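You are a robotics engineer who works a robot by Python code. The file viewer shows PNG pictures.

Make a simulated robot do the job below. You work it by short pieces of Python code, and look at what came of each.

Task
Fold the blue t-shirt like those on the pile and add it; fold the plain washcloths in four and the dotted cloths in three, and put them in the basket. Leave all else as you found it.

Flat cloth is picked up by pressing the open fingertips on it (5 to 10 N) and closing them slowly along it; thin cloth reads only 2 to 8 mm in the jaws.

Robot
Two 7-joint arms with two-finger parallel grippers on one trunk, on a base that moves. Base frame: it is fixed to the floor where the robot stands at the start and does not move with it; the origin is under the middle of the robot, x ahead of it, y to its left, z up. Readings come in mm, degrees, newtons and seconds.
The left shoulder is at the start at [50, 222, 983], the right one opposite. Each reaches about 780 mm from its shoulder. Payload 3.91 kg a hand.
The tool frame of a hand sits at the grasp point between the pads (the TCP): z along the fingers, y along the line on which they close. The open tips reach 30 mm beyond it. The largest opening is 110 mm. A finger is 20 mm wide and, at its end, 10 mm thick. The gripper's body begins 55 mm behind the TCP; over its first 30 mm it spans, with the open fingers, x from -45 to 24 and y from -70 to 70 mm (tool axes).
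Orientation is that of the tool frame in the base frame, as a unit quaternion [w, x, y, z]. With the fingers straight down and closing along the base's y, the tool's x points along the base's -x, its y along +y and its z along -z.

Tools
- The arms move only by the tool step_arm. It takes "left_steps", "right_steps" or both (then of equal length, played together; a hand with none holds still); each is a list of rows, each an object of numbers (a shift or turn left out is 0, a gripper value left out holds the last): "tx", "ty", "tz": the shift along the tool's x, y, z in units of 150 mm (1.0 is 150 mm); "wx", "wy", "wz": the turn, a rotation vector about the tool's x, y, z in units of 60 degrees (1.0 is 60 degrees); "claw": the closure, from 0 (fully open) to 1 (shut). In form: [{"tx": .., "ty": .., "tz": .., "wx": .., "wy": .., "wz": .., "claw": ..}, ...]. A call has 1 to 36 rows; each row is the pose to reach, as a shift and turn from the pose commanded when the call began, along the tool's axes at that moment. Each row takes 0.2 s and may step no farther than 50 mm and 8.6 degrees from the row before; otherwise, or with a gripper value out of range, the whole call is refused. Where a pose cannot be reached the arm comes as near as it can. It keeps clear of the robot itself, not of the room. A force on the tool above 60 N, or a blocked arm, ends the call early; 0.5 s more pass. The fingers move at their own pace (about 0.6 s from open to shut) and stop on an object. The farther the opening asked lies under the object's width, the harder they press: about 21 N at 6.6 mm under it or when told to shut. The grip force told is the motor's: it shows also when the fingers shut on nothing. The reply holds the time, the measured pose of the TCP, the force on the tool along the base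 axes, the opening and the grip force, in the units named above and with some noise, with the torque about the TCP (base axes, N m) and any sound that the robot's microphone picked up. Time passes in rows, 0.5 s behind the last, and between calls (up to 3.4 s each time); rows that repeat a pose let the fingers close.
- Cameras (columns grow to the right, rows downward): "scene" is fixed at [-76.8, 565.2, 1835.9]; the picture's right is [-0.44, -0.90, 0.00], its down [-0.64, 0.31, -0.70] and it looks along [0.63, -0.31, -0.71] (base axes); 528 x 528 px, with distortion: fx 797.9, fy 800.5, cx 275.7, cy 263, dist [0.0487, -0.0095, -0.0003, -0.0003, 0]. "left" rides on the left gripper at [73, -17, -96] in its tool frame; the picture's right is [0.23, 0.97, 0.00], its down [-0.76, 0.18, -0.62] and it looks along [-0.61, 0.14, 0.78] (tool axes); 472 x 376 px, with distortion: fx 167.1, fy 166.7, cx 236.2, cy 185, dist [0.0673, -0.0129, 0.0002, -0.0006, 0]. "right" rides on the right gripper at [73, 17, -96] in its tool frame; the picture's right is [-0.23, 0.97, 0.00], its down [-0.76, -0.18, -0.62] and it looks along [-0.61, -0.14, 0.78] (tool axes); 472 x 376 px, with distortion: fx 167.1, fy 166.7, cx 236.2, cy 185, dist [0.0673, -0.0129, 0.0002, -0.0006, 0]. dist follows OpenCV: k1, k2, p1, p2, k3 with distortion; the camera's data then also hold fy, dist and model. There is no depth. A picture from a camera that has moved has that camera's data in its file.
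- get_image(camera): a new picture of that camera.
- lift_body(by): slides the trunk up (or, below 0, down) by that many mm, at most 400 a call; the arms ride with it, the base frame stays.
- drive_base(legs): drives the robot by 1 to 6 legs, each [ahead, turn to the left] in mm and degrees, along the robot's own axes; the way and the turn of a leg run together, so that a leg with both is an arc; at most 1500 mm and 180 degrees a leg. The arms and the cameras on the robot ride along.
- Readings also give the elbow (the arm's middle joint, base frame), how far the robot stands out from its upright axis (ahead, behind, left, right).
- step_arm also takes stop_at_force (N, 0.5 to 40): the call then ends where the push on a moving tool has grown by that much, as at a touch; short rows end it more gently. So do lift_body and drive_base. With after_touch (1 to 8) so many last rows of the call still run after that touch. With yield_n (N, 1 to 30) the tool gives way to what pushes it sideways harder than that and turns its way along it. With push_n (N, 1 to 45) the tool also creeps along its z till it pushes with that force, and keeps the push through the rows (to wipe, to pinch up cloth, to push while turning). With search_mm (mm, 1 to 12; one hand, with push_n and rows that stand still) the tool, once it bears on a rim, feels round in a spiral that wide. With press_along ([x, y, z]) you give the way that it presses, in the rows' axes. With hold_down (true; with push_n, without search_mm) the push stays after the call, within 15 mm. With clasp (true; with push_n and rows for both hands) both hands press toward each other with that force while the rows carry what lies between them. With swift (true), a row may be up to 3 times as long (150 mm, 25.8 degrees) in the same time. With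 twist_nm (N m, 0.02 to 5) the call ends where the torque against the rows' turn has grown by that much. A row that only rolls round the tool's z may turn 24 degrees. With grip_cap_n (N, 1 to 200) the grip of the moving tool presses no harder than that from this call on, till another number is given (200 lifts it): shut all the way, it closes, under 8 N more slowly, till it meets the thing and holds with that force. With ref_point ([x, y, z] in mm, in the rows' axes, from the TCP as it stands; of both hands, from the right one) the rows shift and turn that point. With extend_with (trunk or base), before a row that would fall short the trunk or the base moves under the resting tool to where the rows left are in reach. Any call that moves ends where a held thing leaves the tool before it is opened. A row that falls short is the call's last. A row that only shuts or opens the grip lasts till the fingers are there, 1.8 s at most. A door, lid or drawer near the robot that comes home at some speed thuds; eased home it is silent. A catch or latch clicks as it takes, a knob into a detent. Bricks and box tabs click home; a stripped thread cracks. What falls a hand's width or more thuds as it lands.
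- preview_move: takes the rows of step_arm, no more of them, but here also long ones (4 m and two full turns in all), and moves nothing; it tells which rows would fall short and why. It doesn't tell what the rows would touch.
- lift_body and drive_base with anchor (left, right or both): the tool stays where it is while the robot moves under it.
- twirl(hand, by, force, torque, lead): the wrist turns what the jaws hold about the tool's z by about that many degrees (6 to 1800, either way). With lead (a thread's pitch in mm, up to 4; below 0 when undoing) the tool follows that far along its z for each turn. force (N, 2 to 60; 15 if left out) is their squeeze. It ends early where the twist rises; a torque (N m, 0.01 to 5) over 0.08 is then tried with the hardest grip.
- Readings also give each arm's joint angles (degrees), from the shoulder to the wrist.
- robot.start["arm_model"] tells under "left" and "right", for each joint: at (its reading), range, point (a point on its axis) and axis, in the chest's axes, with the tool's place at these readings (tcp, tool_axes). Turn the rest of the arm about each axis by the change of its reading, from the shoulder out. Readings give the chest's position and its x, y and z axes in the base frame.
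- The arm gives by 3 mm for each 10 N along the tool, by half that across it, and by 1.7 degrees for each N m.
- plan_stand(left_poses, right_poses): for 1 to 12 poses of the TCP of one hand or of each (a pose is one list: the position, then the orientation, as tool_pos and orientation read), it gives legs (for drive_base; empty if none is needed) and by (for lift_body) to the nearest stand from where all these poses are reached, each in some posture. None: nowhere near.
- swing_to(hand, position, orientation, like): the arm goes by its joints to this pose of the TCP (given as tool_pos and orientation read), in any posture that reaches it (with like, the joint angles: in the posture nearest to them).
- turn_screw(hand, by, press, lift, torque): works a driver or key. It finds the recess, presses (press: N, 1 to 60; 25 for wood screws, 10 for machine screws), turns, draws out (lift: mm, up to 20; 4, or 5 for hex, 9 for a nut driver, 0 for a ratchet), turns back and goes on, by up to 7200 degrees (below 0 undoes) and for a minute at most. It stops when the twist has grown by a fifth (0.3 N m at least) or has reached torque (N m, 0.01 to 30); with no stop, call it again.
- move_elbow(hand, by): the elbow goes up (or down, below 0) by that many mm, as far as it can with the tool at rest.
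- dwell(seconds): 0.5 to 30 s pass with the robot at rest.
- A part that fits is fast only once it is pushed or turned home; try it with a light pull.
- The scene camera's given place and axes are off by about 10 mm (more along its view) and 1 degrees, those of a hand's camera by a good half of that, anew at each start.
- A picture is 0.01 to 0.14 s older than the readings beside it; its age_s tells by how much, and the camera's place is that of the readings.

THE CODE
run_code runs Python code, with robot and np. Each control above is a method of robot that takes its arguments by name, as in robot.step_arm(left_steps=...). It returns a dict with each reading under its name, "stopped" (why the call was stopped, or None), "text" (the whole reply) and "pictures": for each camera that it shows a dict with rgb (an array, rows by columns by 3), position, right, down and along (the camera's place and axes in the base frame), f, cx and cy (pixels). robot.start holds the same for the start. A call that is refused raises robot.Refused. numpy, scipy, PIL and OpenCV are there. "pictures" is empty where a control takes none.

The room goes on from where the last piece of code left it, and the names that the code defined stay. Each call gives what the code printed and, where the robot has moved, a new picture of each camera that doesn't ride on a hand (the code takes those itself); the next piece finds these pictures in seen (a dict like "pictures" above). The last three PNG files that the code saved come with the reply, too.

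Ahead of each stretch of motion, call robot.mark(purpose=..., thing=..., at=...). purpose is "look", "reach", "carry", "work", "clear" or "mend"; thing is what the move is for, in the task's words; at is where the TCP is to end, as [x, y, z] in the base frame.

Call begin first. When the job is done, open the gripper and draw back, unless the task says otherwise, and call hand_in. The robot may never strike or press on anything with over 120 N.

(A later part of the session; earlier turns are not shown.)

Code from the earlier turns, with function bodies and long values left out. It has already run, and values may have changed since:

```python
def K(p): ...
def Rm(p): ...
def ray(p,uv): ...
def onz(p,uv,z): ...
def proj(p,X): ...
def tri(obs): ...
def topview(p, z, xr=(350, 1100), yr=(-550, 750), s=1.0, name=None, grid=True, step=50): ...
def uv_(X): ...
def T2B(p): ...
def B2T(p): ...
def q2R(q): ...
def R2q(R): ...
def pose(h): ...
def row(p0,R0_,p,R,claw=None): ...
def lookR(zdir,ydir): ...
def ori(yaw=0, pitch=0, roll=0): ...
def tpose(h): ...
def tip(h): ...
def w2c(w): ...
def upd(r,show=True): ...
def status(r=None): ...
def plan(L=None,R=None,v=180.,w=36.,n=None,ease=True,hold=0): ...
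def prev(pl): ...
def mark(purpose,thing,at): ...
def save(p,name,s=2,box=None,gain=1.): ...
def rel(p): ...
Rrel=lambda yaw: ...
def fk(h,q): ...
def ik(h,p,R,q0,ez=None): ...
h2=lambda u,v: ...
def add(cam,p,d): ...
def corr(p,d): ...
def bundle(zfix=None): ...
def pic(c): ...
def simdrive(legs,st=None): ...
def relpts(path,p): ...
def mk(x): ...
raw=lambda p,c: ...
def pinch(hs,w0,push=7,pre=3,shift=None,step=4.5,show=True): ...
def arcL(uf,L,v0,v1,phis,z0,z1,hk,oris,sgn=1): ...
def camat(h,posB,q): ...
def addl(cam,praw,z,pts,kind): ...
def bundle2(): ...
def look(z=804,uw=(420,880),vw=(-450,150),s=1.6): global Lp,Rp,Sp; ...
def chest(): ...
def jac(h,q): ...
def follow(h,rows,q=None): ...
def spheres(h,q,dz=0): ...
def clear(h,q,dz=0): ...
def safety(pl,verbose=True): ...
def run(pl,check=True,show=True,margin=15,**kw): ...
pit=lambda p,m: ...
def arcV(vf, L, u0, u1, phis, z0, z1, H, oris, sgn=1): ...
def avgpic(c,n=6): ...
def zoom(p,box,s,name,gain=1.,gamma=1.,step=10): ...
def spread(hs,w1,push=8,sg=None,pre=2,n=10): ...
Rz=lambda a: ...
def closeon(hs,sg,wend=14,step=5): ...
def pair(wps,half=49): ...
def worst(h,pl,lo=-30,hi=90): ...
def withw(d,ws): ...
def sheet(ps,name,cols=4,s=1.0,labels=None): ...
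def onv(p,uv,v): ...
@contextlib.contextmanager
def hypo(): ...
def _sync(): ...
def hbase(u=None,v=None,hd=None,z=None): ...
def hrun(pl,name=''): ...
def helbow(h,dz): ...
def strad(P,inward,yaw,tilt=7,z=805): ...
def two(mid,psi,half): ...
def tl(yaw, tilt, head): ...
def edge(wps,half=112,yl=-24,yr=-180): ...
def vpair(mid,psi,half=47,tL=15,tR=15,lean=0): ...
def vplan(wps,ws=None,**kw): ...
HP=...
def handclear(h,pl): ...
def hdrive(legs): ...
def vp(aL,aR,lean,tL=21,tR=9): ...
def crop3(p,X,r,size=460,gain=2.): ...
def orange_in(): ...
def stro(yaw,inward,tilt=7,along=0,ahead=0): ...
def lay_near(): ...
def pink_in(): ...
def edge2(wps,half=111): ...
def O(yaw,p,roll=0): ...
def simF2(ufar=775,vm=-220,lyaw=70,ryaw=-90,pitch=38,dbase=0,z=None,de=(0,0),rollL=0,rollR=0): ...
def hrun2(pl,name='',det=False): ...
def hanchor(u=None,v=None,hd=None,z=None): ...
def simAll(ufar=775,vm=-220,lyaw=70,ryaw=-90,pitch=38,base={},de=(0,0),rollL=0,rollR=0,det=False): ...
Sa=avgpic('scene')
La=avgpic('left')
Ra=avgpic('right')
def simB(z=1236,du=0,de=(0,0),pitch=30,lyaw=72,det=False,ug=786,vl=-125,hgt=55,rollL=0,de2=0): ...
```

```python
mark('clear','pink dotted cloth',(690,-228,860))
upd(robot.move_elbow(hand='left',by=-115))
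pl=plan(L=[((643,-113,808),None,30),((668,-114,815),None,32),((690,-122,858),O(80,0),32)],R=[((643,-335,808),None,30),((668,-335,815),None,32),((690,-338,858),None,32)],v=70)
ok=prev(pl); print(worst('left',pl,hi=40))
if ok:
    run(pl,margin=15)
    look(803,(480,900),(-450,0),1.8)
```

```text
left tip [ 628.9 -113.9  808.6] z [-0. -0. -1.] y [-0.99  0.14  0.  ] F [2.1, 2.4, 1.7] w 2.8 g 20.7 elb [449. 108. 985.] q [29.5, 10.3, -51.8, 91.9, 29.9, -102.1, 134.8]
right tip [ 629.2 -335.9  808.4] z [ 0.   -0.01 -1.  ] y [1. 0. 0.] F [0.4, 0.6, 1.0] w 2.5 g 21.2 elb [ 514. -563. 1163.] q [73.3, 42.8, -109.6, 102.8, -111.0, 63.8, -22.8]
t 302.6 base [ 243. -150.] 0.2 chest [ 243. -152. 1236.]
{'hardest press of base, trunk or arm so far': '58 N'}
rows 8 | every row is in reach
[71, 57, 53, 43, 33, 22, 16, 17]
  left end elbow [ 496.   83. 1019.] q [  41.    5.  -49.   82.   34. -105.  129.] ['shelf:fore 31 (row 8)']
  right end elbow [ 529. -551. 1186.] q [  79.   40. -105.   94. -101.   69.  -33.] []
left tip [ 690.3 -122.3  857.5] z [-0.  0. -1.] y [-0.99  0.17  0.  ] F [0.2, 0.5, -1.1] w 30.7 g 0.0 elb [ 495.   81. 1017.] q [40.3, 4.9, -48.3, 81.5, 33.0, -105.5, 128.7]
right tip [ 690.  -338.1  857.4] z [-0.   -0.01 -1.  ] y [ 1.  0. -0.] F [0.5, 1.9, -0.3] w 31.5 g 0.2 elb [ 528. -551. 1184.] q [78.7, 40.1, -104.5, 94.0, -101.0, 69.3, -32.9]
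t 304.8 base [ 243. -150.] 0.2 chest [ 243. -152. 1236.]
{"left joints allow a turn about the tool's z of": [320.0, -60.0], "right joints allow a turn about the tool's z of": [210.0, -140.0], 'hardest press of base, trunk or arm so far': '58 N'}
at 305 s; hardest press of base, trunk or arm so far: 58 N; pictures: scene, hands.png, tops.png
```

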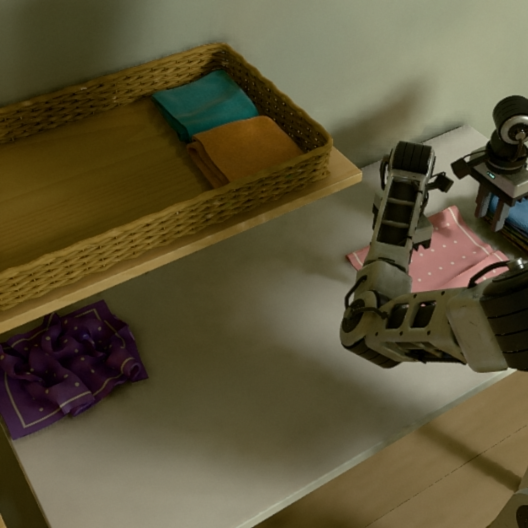

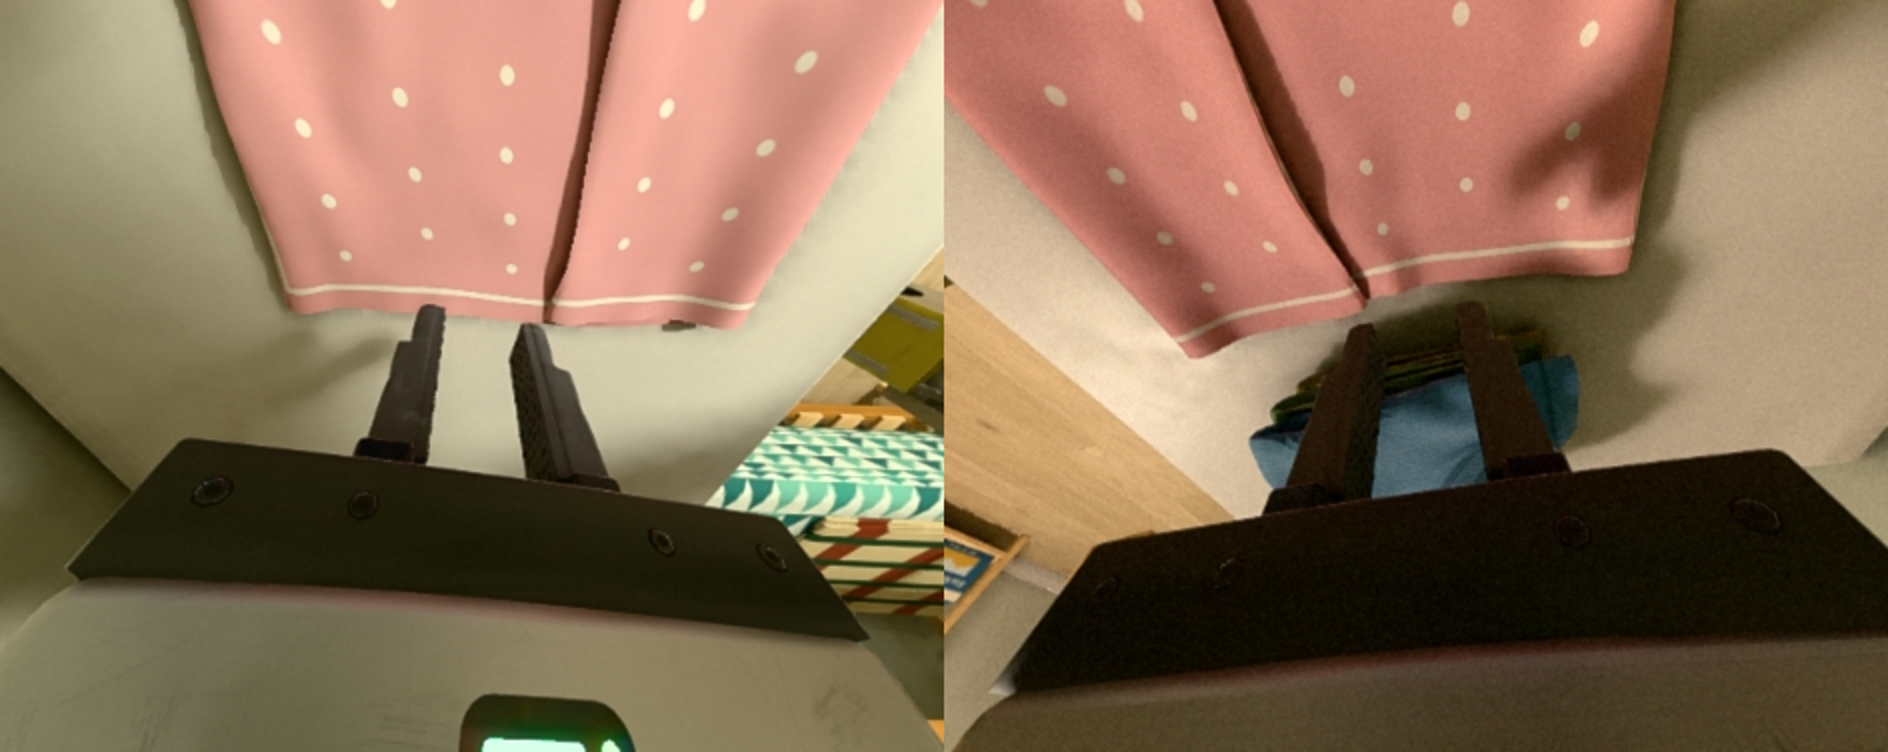

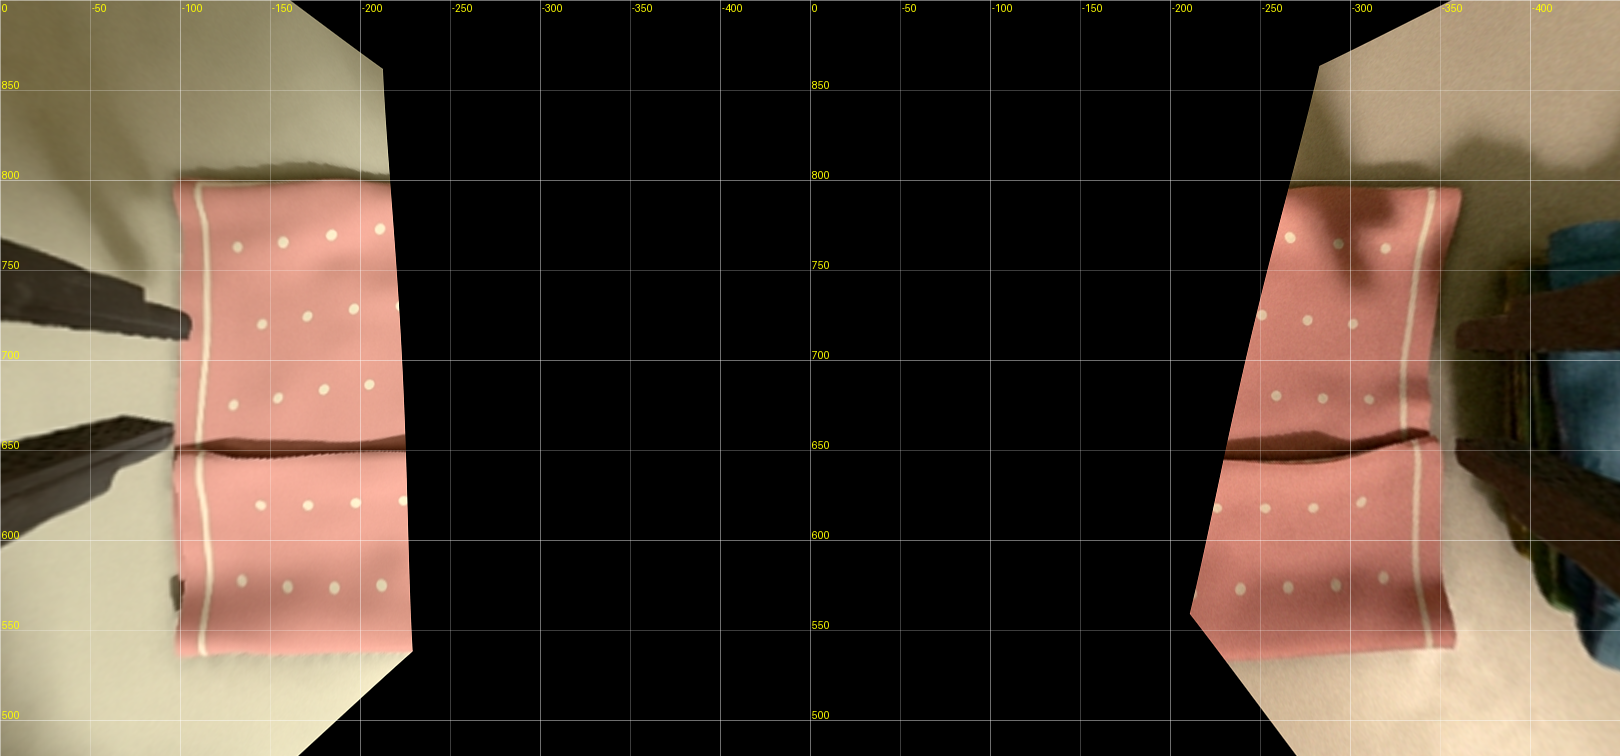

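```python
Sa=avgpic('scene');La=avgpic('left');Ra=avgpic('right')
zoom(Sa,(400,190,528,300),8,'z.png')
zoom(La,(240,60,390,180),7,'z2.png')
zoom(Ra,(100,60,250,190),7,'z3.png',gain=1.3)
```

```text
at 305 s; hardest press of base, trunk or arm so far: 58 N; pictures: z.png, z2.png, z3.png
```

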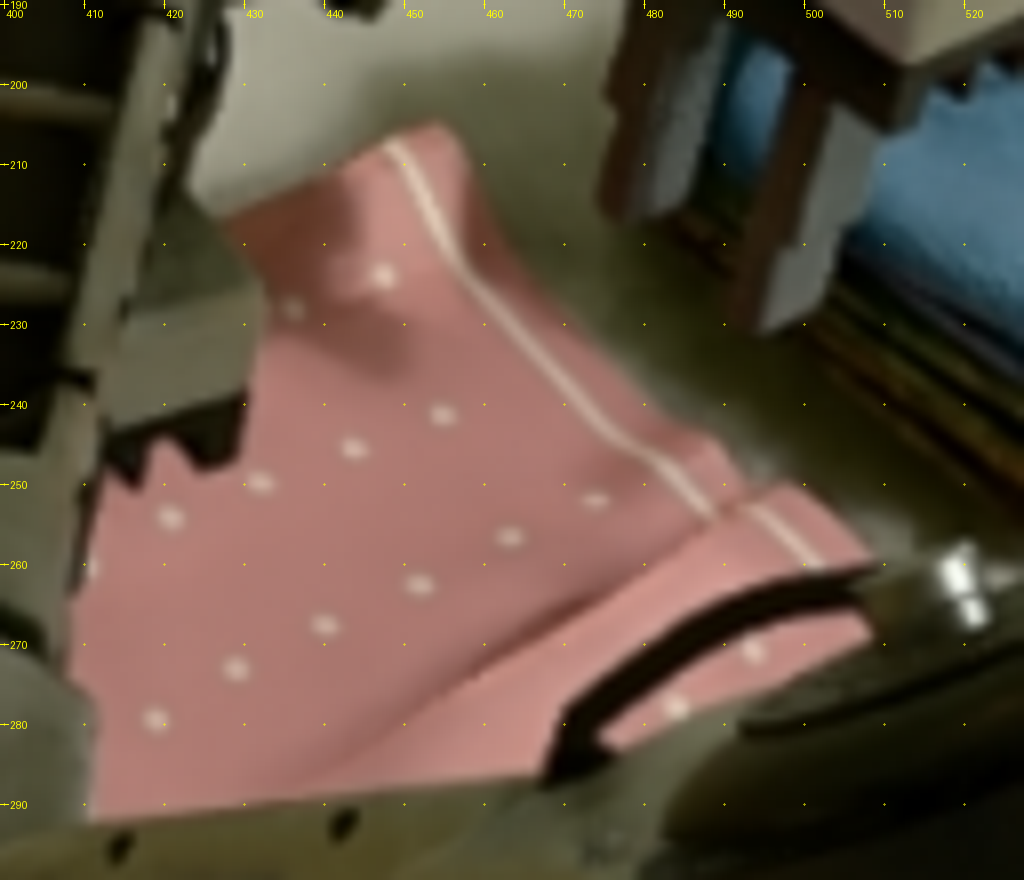

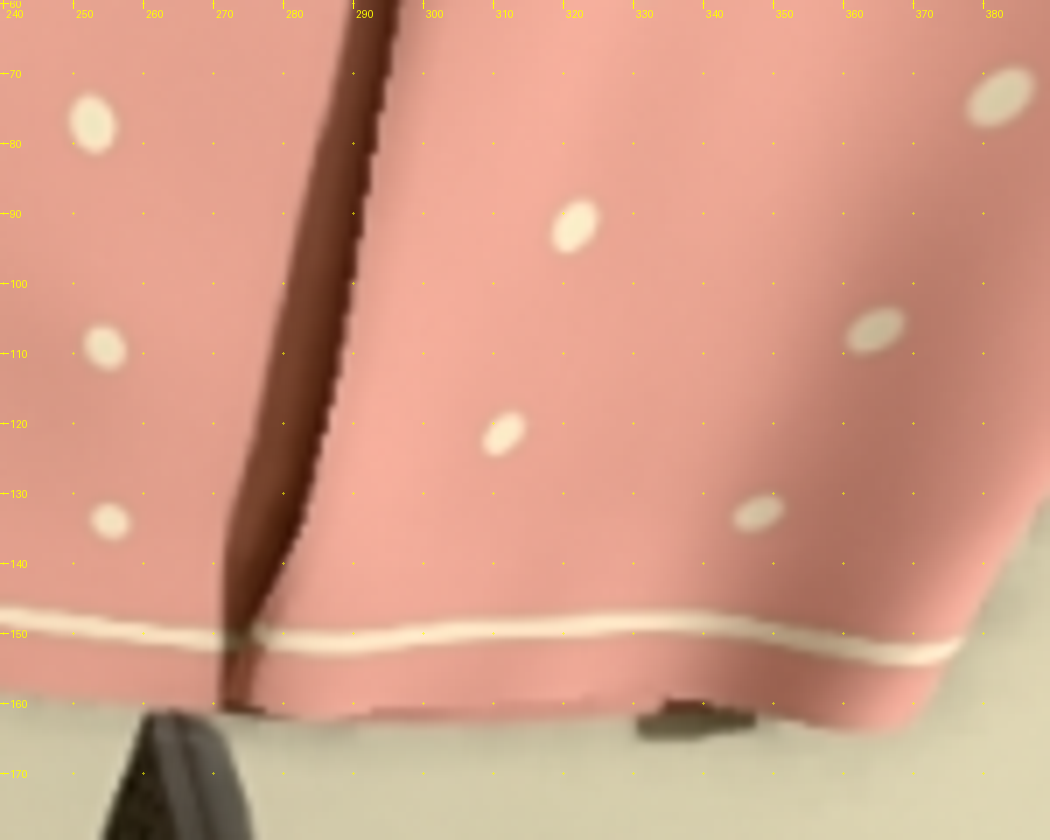

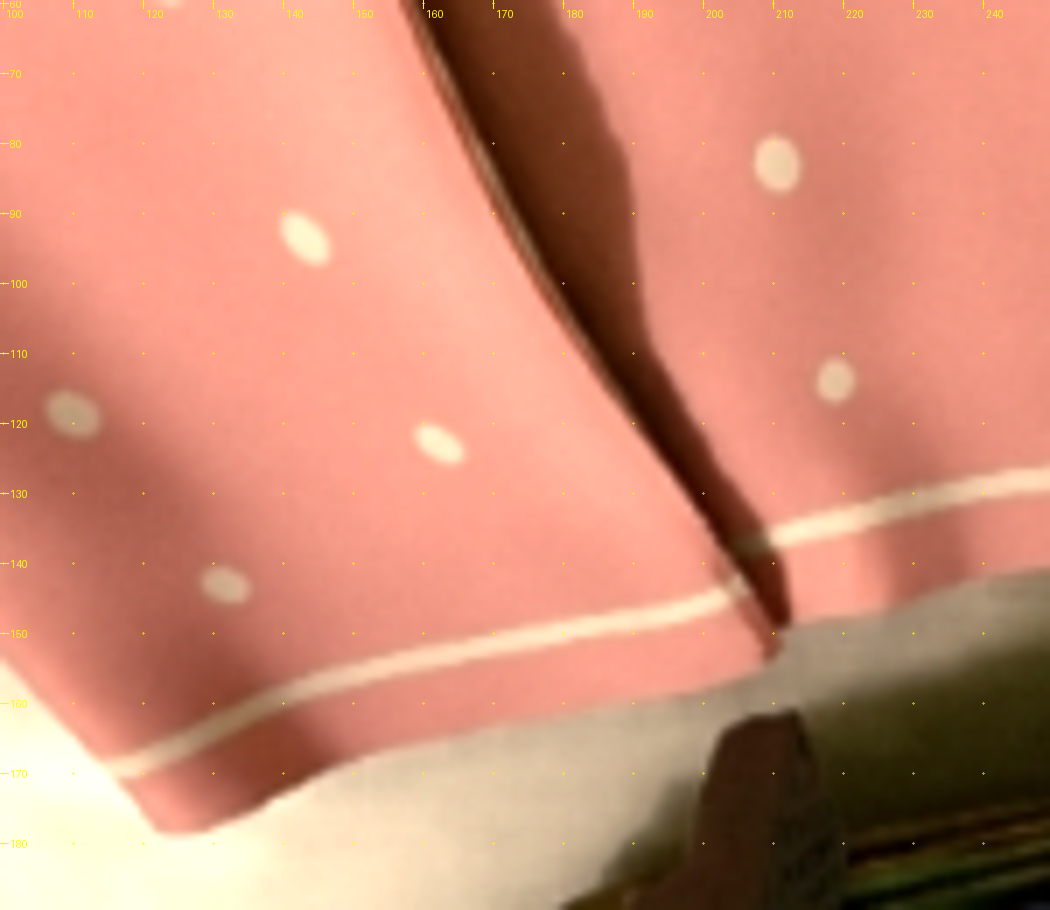

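```python
VL,VR=-115,-338
def both(wps,vl=None,vr=None):
    vl=VL if vl is None else vl; vr=VR if vr is None else vr
    return dict(L=[((u,vl,z),O(ly,p),w) for u,z,p,ly,w in wps],R=[((u,vr,z),O(-90,p),w) for u,z,p,ly,w in wps])
G=[(575,850,4,80,36),(551,828,5,80,36),(551,803,5,80,36)]
UP=[(570,850,8,78,None),(635,915,16,74,None),(712,942,24,72,None)]
DN=[(640,930,18,72,None),(570,875,12,74,None),(530,812,10,76,None)]
with hypo():
    for n,W in(('g',G),('up',UP),('dn',DN)):
        print(n,hrun2(plan(**both(W)),det=(n!='g')))
```

```text
g {'left': (0, 4, 6, 39), 'right': (0, 19, 4, 239)}
    left [  20.   16.  -58.  111.   21. -104.  142.] 0 128 [402. 134. 966.]
    left [  23.   15.  -57.  114.   22. -108.  142.] 0 116 [416. 131. 971.]
    left [  27.   14.  -56.  115.   23. -111.  140.] 0 105 [433. 127. 979.]
    left [  31.   13.  -55.  115.   24. -113.  138.] 0 94 [452. 123. 990.]
    left [  35.   13.  -54.  113.   24. -112.  135.] 0 82 [ 469.  121. 1001.]
    left [  38.   13.  -53.  110.   24. -110.  133.] 0 69 [ 483.  120. 1012.]
    left [  41.   12.  -53.  106.   23. -107.  130.] 0 55 [ 495.  118. 1022.]
    left [  42.   12.  -53.  105.   23. -105.  129.] 0 49 [ 499.  118. 1026.]
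    right [  70.   51. -114.  123. -130.   66.   -5.] 0 280 [ 482. -593. 1160.]
    right [  74.   52. -112.  126. -128.   68.   -6.] 0 265 [ 481. -598. 1174.]
    right [  78.   53. -110.  128. -126.   70.   -6.] 0 250 [ 481. -601. 1188.]
    right [  81.   53. -108.  127. -124.   71.   -8.] 0 238 [ 483. -602. 1200.]
    right [  83.   53. -106.  125. -123.   71.  -10.] 0 229 [ 486. -600. 1208.]
    right [  85.   52. -105.  122. -123.   71.  -12.] 0 223 [ 491. -597. 1214.]
    right [  86.   50. -104.  118. -124.   69.  -14.] 0 221 [ 497. -591. 1216.]
    right [  86.   50. -104.  116. -124.   68.  -14.] 0 220 [ 500. -589. 1217.]
up {'left': (0, 2, 6, 49), 'right': (0, 16, 4, 220)}
    left [  41.   12.  -53.  107.   23. -107.  130.] 0 56 [ 495.  119. 1022.]
    left [  38.   13.  -54.  112.   24. -111.  132.] 0 71 [ 484.  120. 1013.]
    left [  42.   17.  -61.  116.   31. -110.  142.] 0 82 [ 492.  141. 1026.]
    left [  38.   18.  -63.  119.   30. -111.  145.] 0 99 [ 476.  144. 1013.]
    left [  34.   19.  -65.  119.   29. -109.  147.] 0 120 [ 458.  149. 1001.]
    left [  30.   20.  -68.  119.   26. -106.  149.] 0 137 [441. 155. 991.]
    left [  26.   21.  -70.  118.   23. -102.  151.] 0 156 [425. 159. 984.]
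    left [  25.   21.  -71.  117.   21. -100.  151.] 0 163 [419. 160. 981.]
    right [  86.   51. -104.  118. -124.   69.  -14.] 0 220 [ 497. -592. 1217.]
    right [  86.   53. -105.  124. -123.   71.  -11.] 0 223 [ 489. -599. 1216.]
    right [  84.   54. -106.  128. -123.   73.   -9.] 0 229 [ 482. -604. 1212.]
    right [  82.   55. -108.  131. -126.   73.   -6.] 0 239 [ 478. -606. 1202.]
    right [  78.   55. -111.  132. -130.   72.   -3.] 0 253 [ 475. -606. 1189.]
    right [  73.   54. -113.  132. -135.   70.   -0.] 0 270 [ 473. -604. 1174.]
    right [  69.   53. -116.  130. -141.   68.    2.] 0 289 [ 472. -600. 1158.]
    right [  67.   52. -116.  129. -143.   68.    3.] 0 296 [ 472. -598. 1152.]
dn {'left': (0, 4, 6, 56), 'right': (0, 12, 4, 220)}
at 305 s; hardest press of base, trunk or arm so far: 58 N; pictures: none, as the robot has not moved
```

```python
mark('mend','pink dotted cloth',(551,-226,803))
pl=plan(**both([(590,850,3,80,36),(551,830,5,80,36)])); ok=prev(pl)
if ok:
    run(pl); look(808,(450,750),(-420,-30),2.2)
```

```text
rows 6 | every row is in reach
  left end elbow [405. 131. 967.] q [  21.   15.  -57.  113.   22. -108.  143.] ['shelf:fore 38 (row 1)']
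  right end elbow [ 481. -596. 1167.] q [  72.   52. -113.  125. -128.   67.   -5.] []
left tip [ 551.2 -114.4  829.4] z [ 0.09 -0.   -1.  ] y [-0.98  0.18 -0.09] F [3.1, 0.2, 0.9] w 36.7 g 0.1 elb [404. 132. 967.] q [20.2, 15.0, -57.0, 113.3, 22.1, -107.7, 142.5]
right tip [ 551.3 -337.3  830. ] z [ 0.09  0.01 -1.  ] y [1.   0.   0.09] F [1.7, 1.8, 0.5] w 34.5 g 0.2 elb [ 481. -596. 1169.] q [72.4, 51.7, -113.4, 125.1, -127.8, 66.8, -5.6]
t 306.5 base [ 243. -150.] 0.2 chest [ 243. -152. 1236.]
{"left joints allow a turn about the tool's z of": [360.0, -50.0], "right joints allow a turn about the tool's z of": [190.0, -180.0], 'hardest press of base, trunk or arm so far': '58 N'}
at 306 s; hardest press of base, trunk or arm so far: 58 N; pictures: scene, hands.png, tops.png
```

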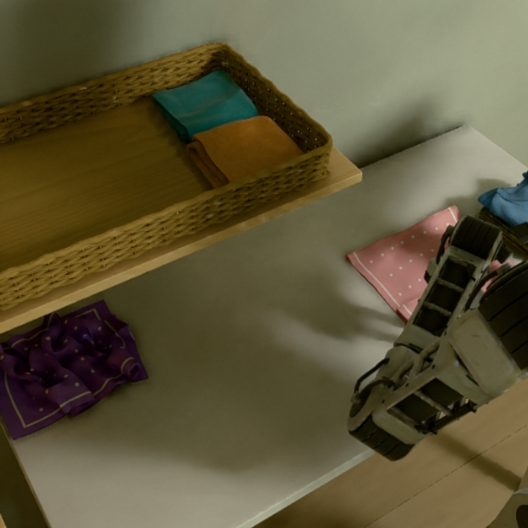

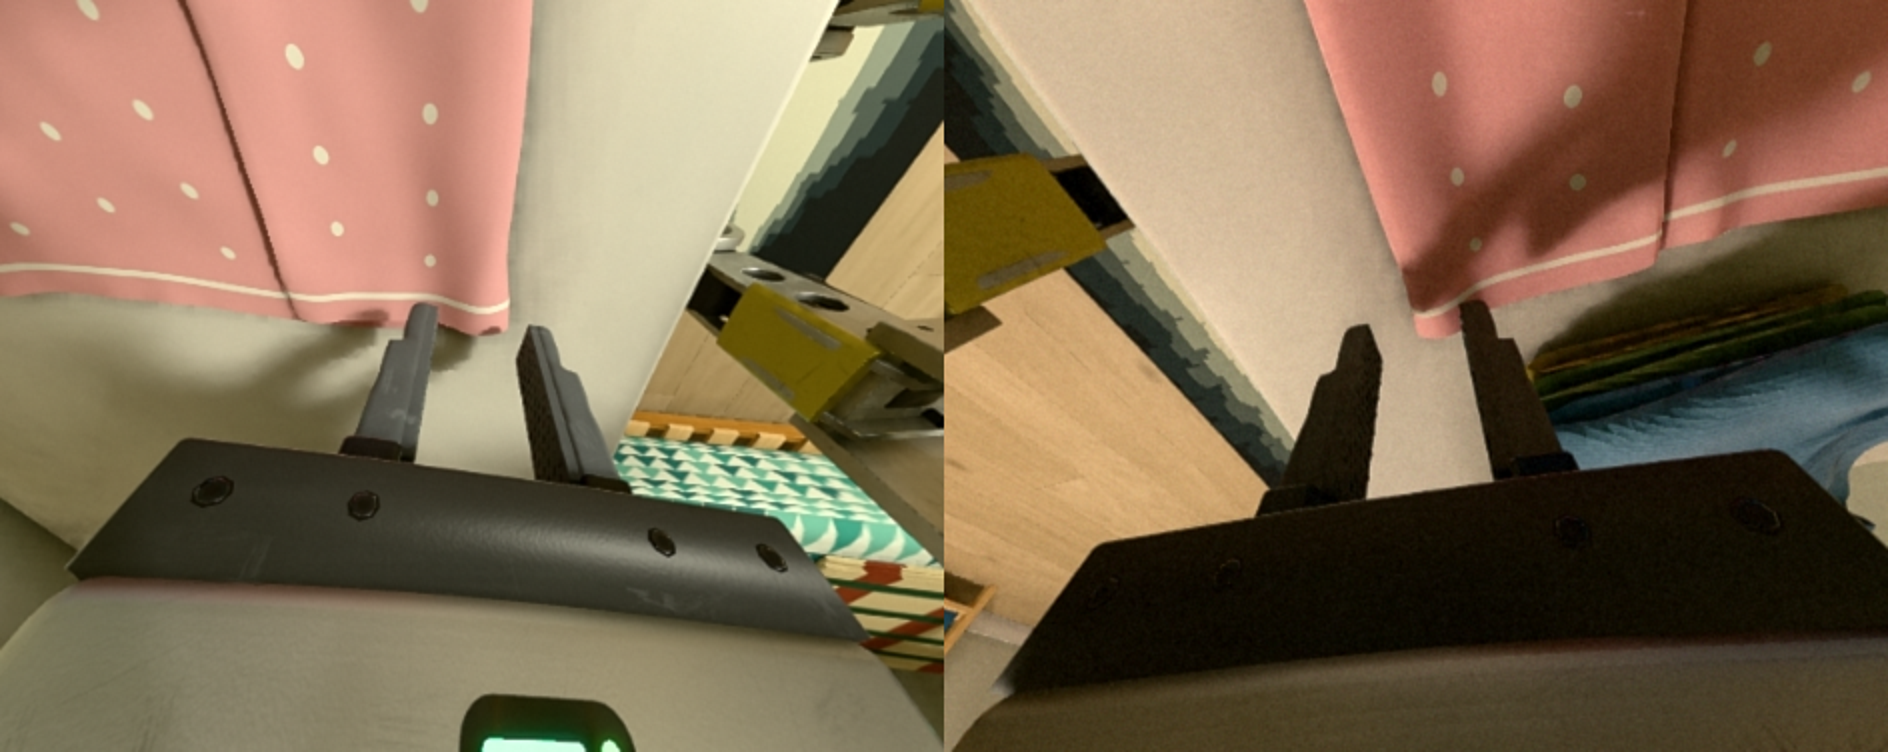

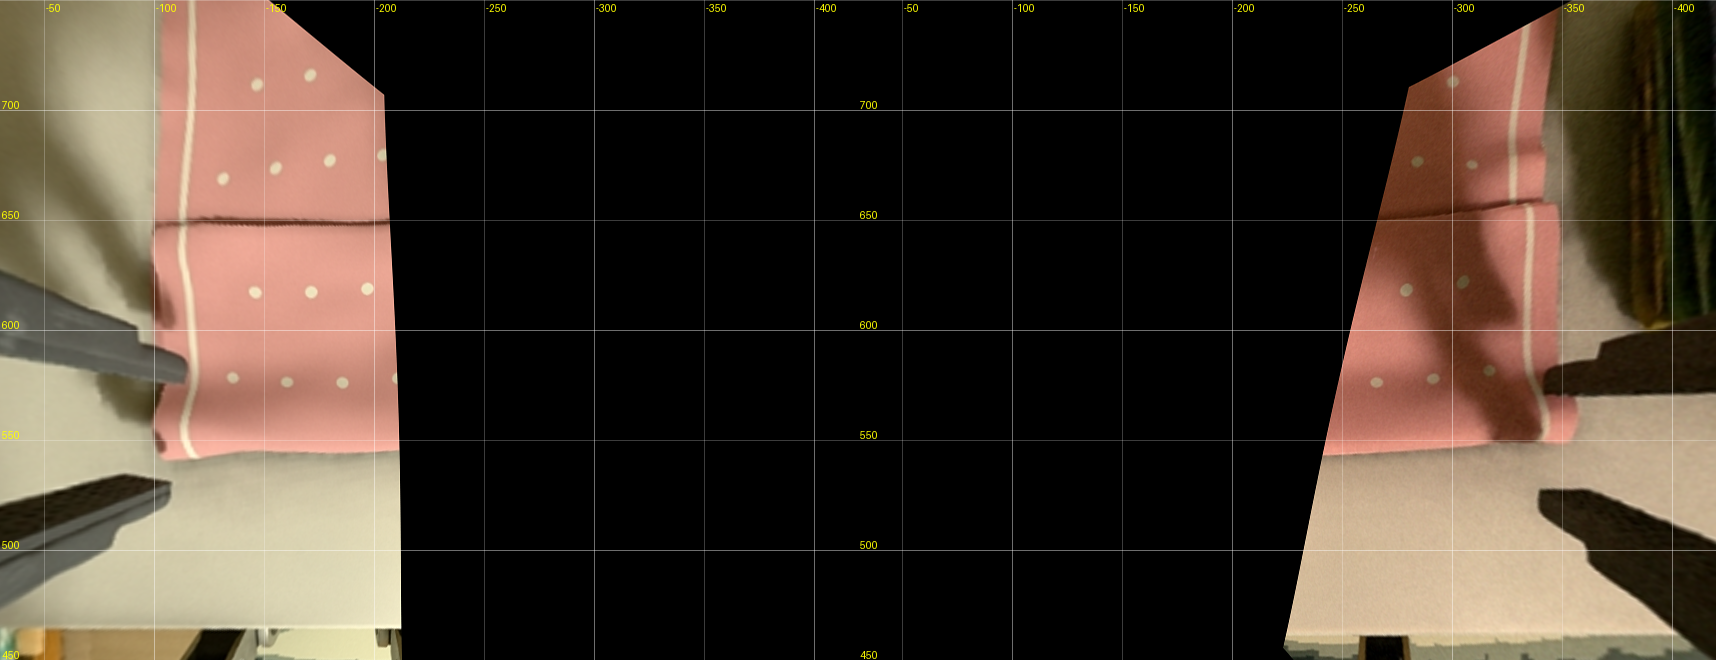

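```python
pl=plan(L=[((557,-117,803),O(84,5),36)],R=[((562,-333,803),O(-90,5),36)],v=70)
run(pl,show=False)
pinch(['left','right'],36,push=6,pre=2)
look(808,(450,750),(-420,-30),2.2)
```

```text
left end elbow [397. 127. 963.] q [  19.   14.  -57.  108.   20. -103.  145.] []
  right end elbow [ 490. -584. 1155.] q [  70.   48. -114.  119. -129.   64.   -6.] []
left tip [ 557.5 -117.6  801.4] z [ 0.09 -0.01 -1.  ] y [-0.99  0.1  -0.09] F [0.7, -0.9, 6.1] w 3.4 g 21.4 elb [394. 127. 962.] q [18.1, 14.3, -56.6, 108.2, 19.1, -102.4, 144.1]
right tip [ 562.7 -331.9  802.5] z [ 0.09  0.   -1.  ] y [ 1.   -0.    0.09] F [1.7, 3.6, 6.0] w 3.9 g 3.0 elb [ 489. -584. 1153.] q [69.1, 48.1, -113.3, 118.9, -129.4, 64.2, -6.0]
t 316.5 base [ 243. -150.] 0.2 chest [ 243. -152. 1236.]
{"left joints allow a turn about the tool's z of": [360.0, -40.0], "right joints allow a turn about the tool's z of": [230.0, -180.0], 'hardest press of base, trunk or arm so far': '58 N'}
at 317 s; hardest press of base, trunk or arm so far: 58 N; pictures: scene, hands.png, tops.png
```

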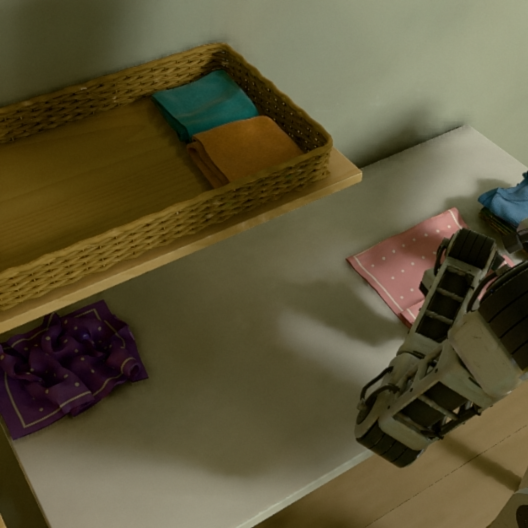

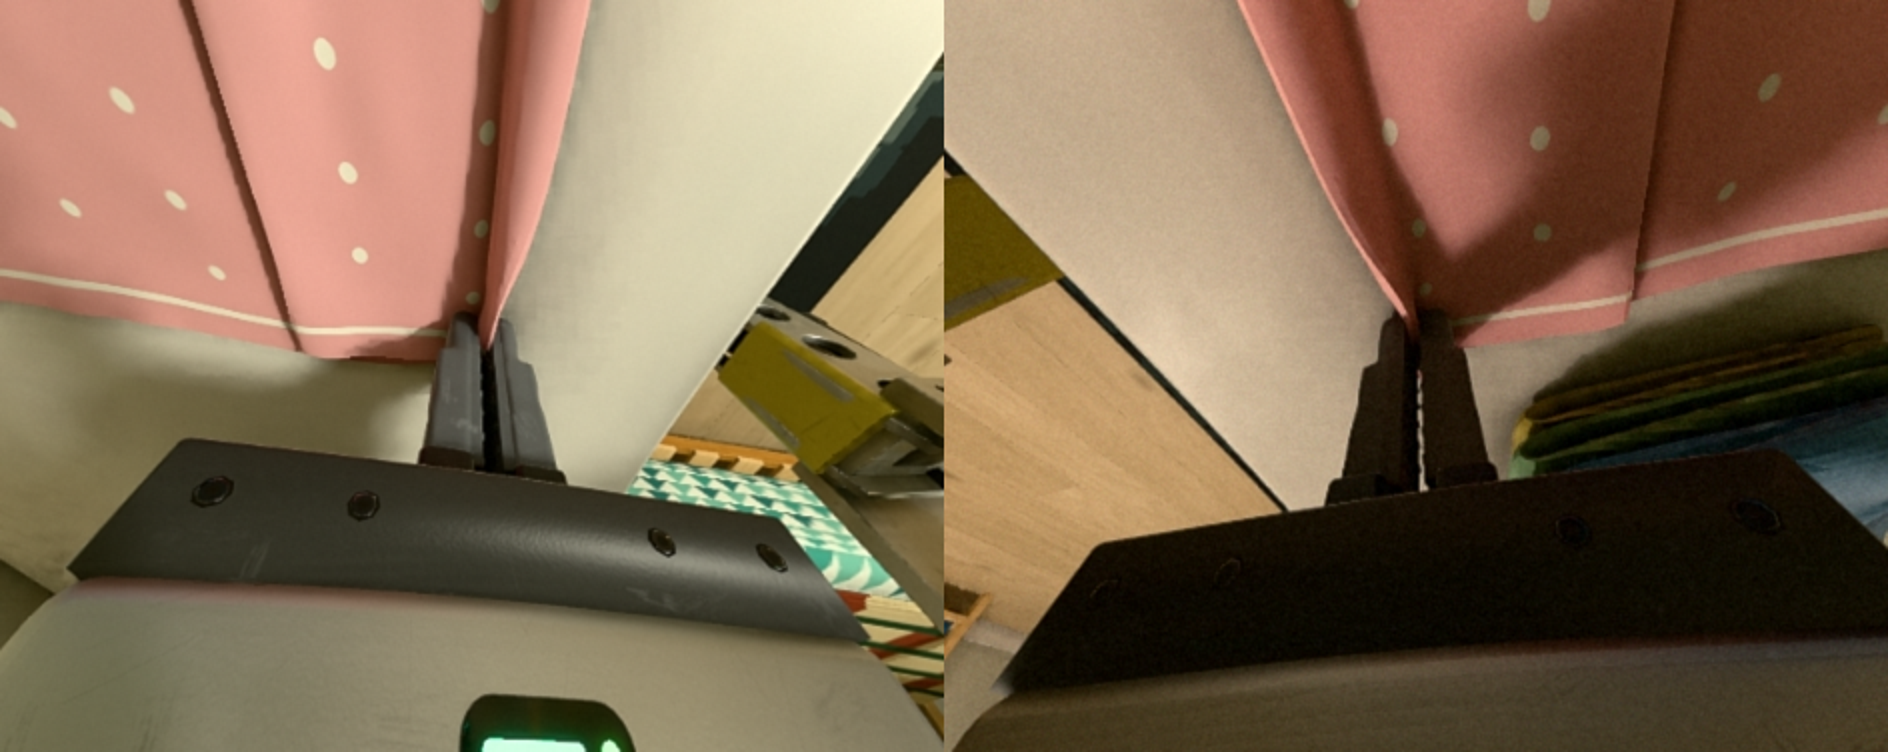

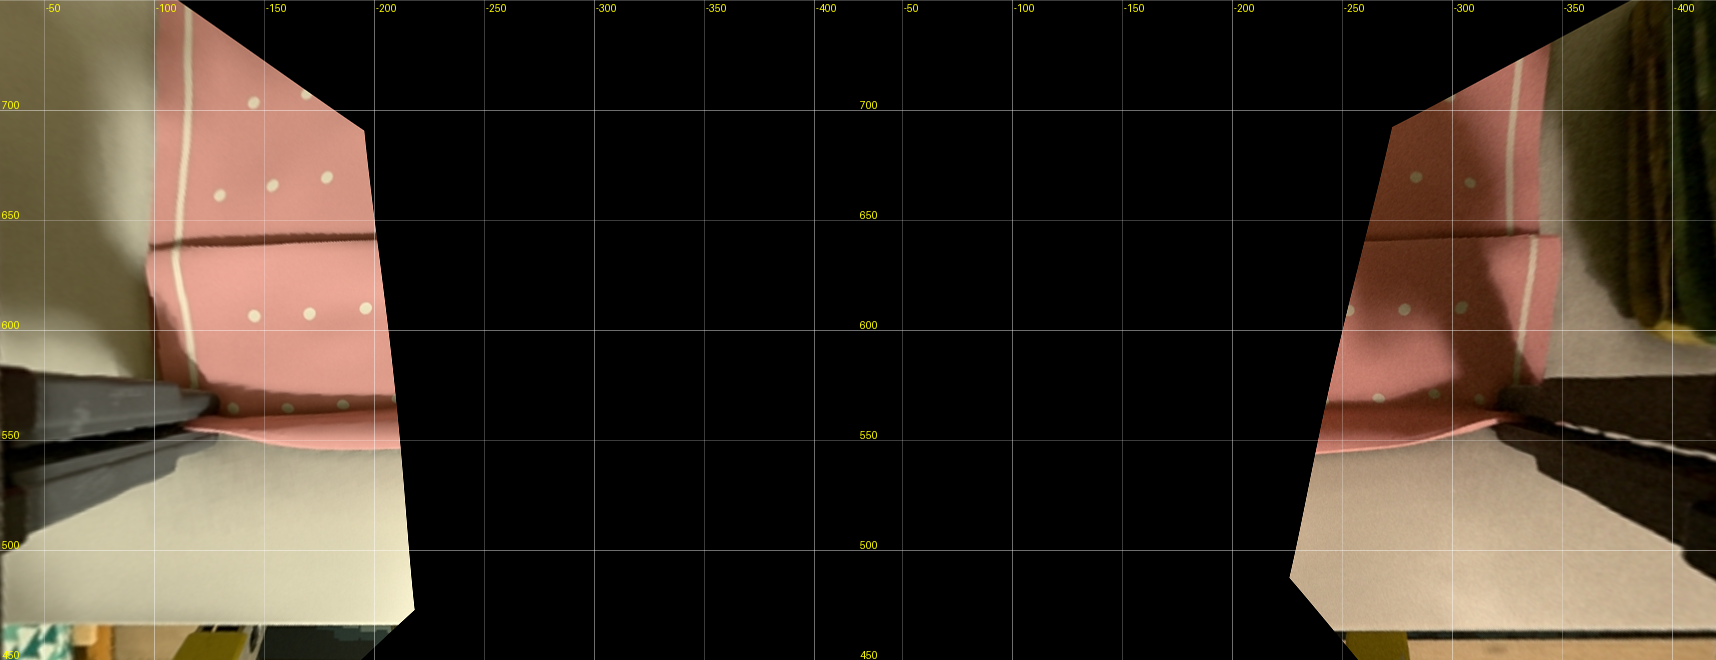

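```python
r=robot.get_image(camera='right'); print(r['text'][:900])
```

```text
taken
at 317 s; hardest press of base, trunk or arm so far: 58 N; pictures: none, as the robot has not moved
```

```python
def both2(wps,du=5):
    return dict(L=[((u,VL,z),O(ly,p),w) for u,z,p,ly,w in wps],R=[((u+du,VR,z),O(-90,p),w) for u,z,p,ly,w in wps])
VL,VR=-116,-334
UP=[(560,815,5,84,None),(580,860,9,80,None),(635,918,16,76,None),(712,945,24,74,None)]
pl=plan(**both2(UP),v=130); ok=prev(pl); print(worst('left',pl,hi=60))
if ok:
    run(pl); look(0)
```

```text
rows 10 | every row is in reach
[122, 116, 107, 96, 88, 78, 66, 53, 40, 40]
  left end elbow [ 497.  113. 1024.] q [  41.   11.  -52.  105.   21. -106.  130.] ['shelf:fore 50 (row 10)']
  right end elbow [ 503. -585. 1217.] q [  86.   49. -103.  115. -123.   68.  -15.] []
left tip [ 713.1 -117.   941.3] z [ 0.4   0.01 -0.92] y [-0.88  0.29 -0.38] F [-1.0, 0.9, -1.3] w 3.3 g 21.1 elb [ 497.  111. 1023.] q [41.5, 10.8, -52.0, 103.5, 21.3, -105.9, 129.1]
right tip [ 716.8 -334.8  941.6] z [ 0.4  -0.   -0.92] y [ 0.92 -0.    0.4 ] F [-1.0, 1.5, 0.1] w 2.8 g 20.8 elb [ 505. -584. 1217.] q [86.0, 48.5, -103.8, 114.6, -123.2, 68.4, -14.9]
t 319.1 base [ 243. -150.] 0.2 chest [ 243. -152. 1236.]
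{"left joints allow a turn about the tool's z of": [350.0, -70.0], "right joints allow a turn about the tool's z of": [230.0, -170.0], 'hardest press of base, trunk or arm so far': '58 N'}
at 319 s; hardest press of base, trunk or arm so far: 58 N; pictures: scene, hands.png
```

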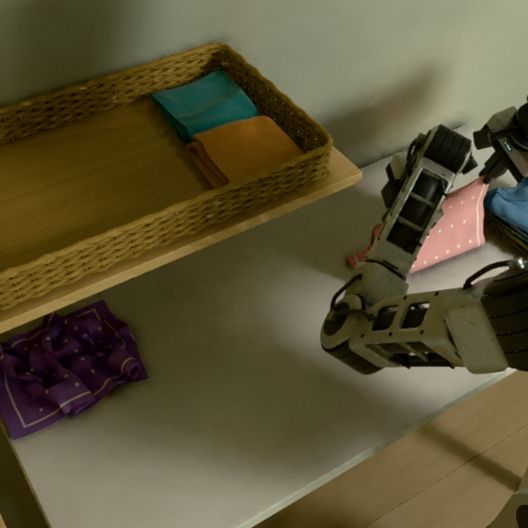

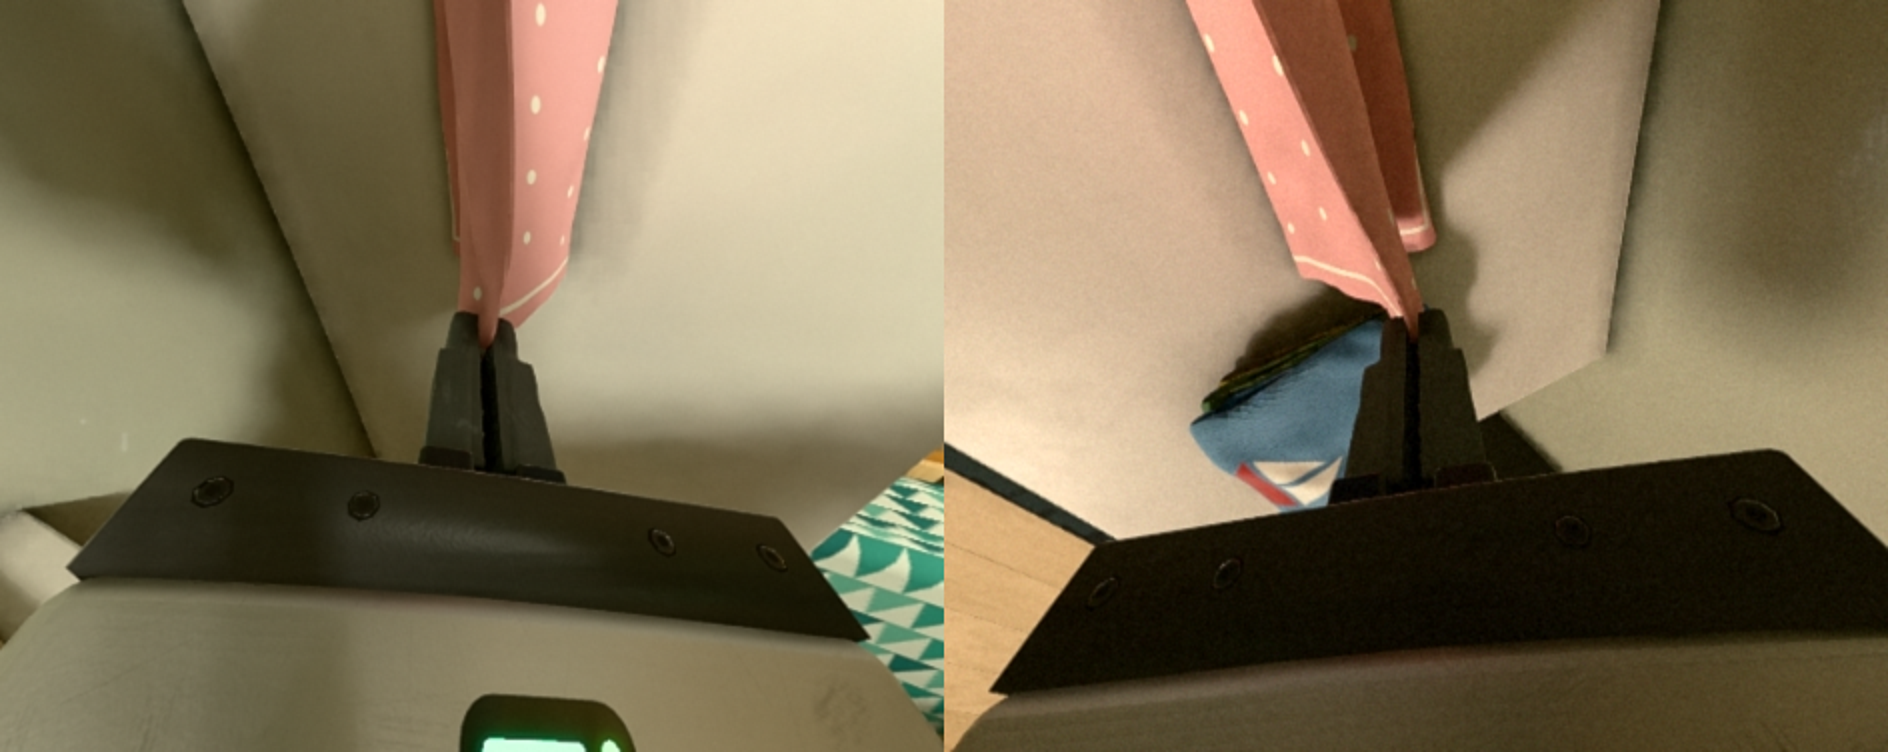

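```python
DN=[(645,925,18,74,None),(575,872,13,76,None),(540,828,10,78,None),(526,809,10,80,None)]
pl=plan(**both2(DN,du=2),v=110); ok=prev(pl); print(worst('left',pl,hi=60))
if ok:
    run(pl); look(804,(450,850),(-420,-30),2.0)
    Sa=avgpic('scene'); zoom(Sa,(330,190,528,350),5,'z.png')
```

```text
rows 12 | every row is in reach
[39, 49, 63, 73, 85, 98, 109, 122, 132, 145, 151, 151]
  left end elbow [377. 142. 959.] q [  15.   17.  -62.  116.   13. -103.  146.] ['shelf:fore 53 (row 1)']
  right end elbow [ 474. -595. 1148.] q [  67.   51. -116.  128. -143.   68.    4.] []
left tip [ 526.  -116.8  808.6] z [ 0.17 -0.   -0.98] y [-0.97  0.17 -0.17] F [1.0, 1.1, 1.2] w 3.3 g 21.2 elb [375. 142. 960.] q [14.8, 17.4, -62.1, 116.4, 12.7, -102.6, 146.0]
right tip [ 528.7 -334.7  808.1] z [ 0.18 -0.   -0.98] y [0.98 0.   0.18] F [0.8, 2.2, 1.1] w 2.8 g 20.9 elb [ 471. -596. 1146.] q [65.4, 51.5, -115.7, 128.3, -144.1, 68.1, 3.7]
t 323.8 base [ 243. -150.] 0.2 chest [ 243. -152. 1237.]
{"left joints allow a turn about the tool's z of": [360.0, -40.0], "right joints allow a turn about the tool's z of": [220.0, -200.0], 'hardest press of base, trunk or arm so far': '58 N'}
at 324 s; hardest press of base, trunk or arm so far: 58 N; pictures: scene, hands.png, tops.png, z.png
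```

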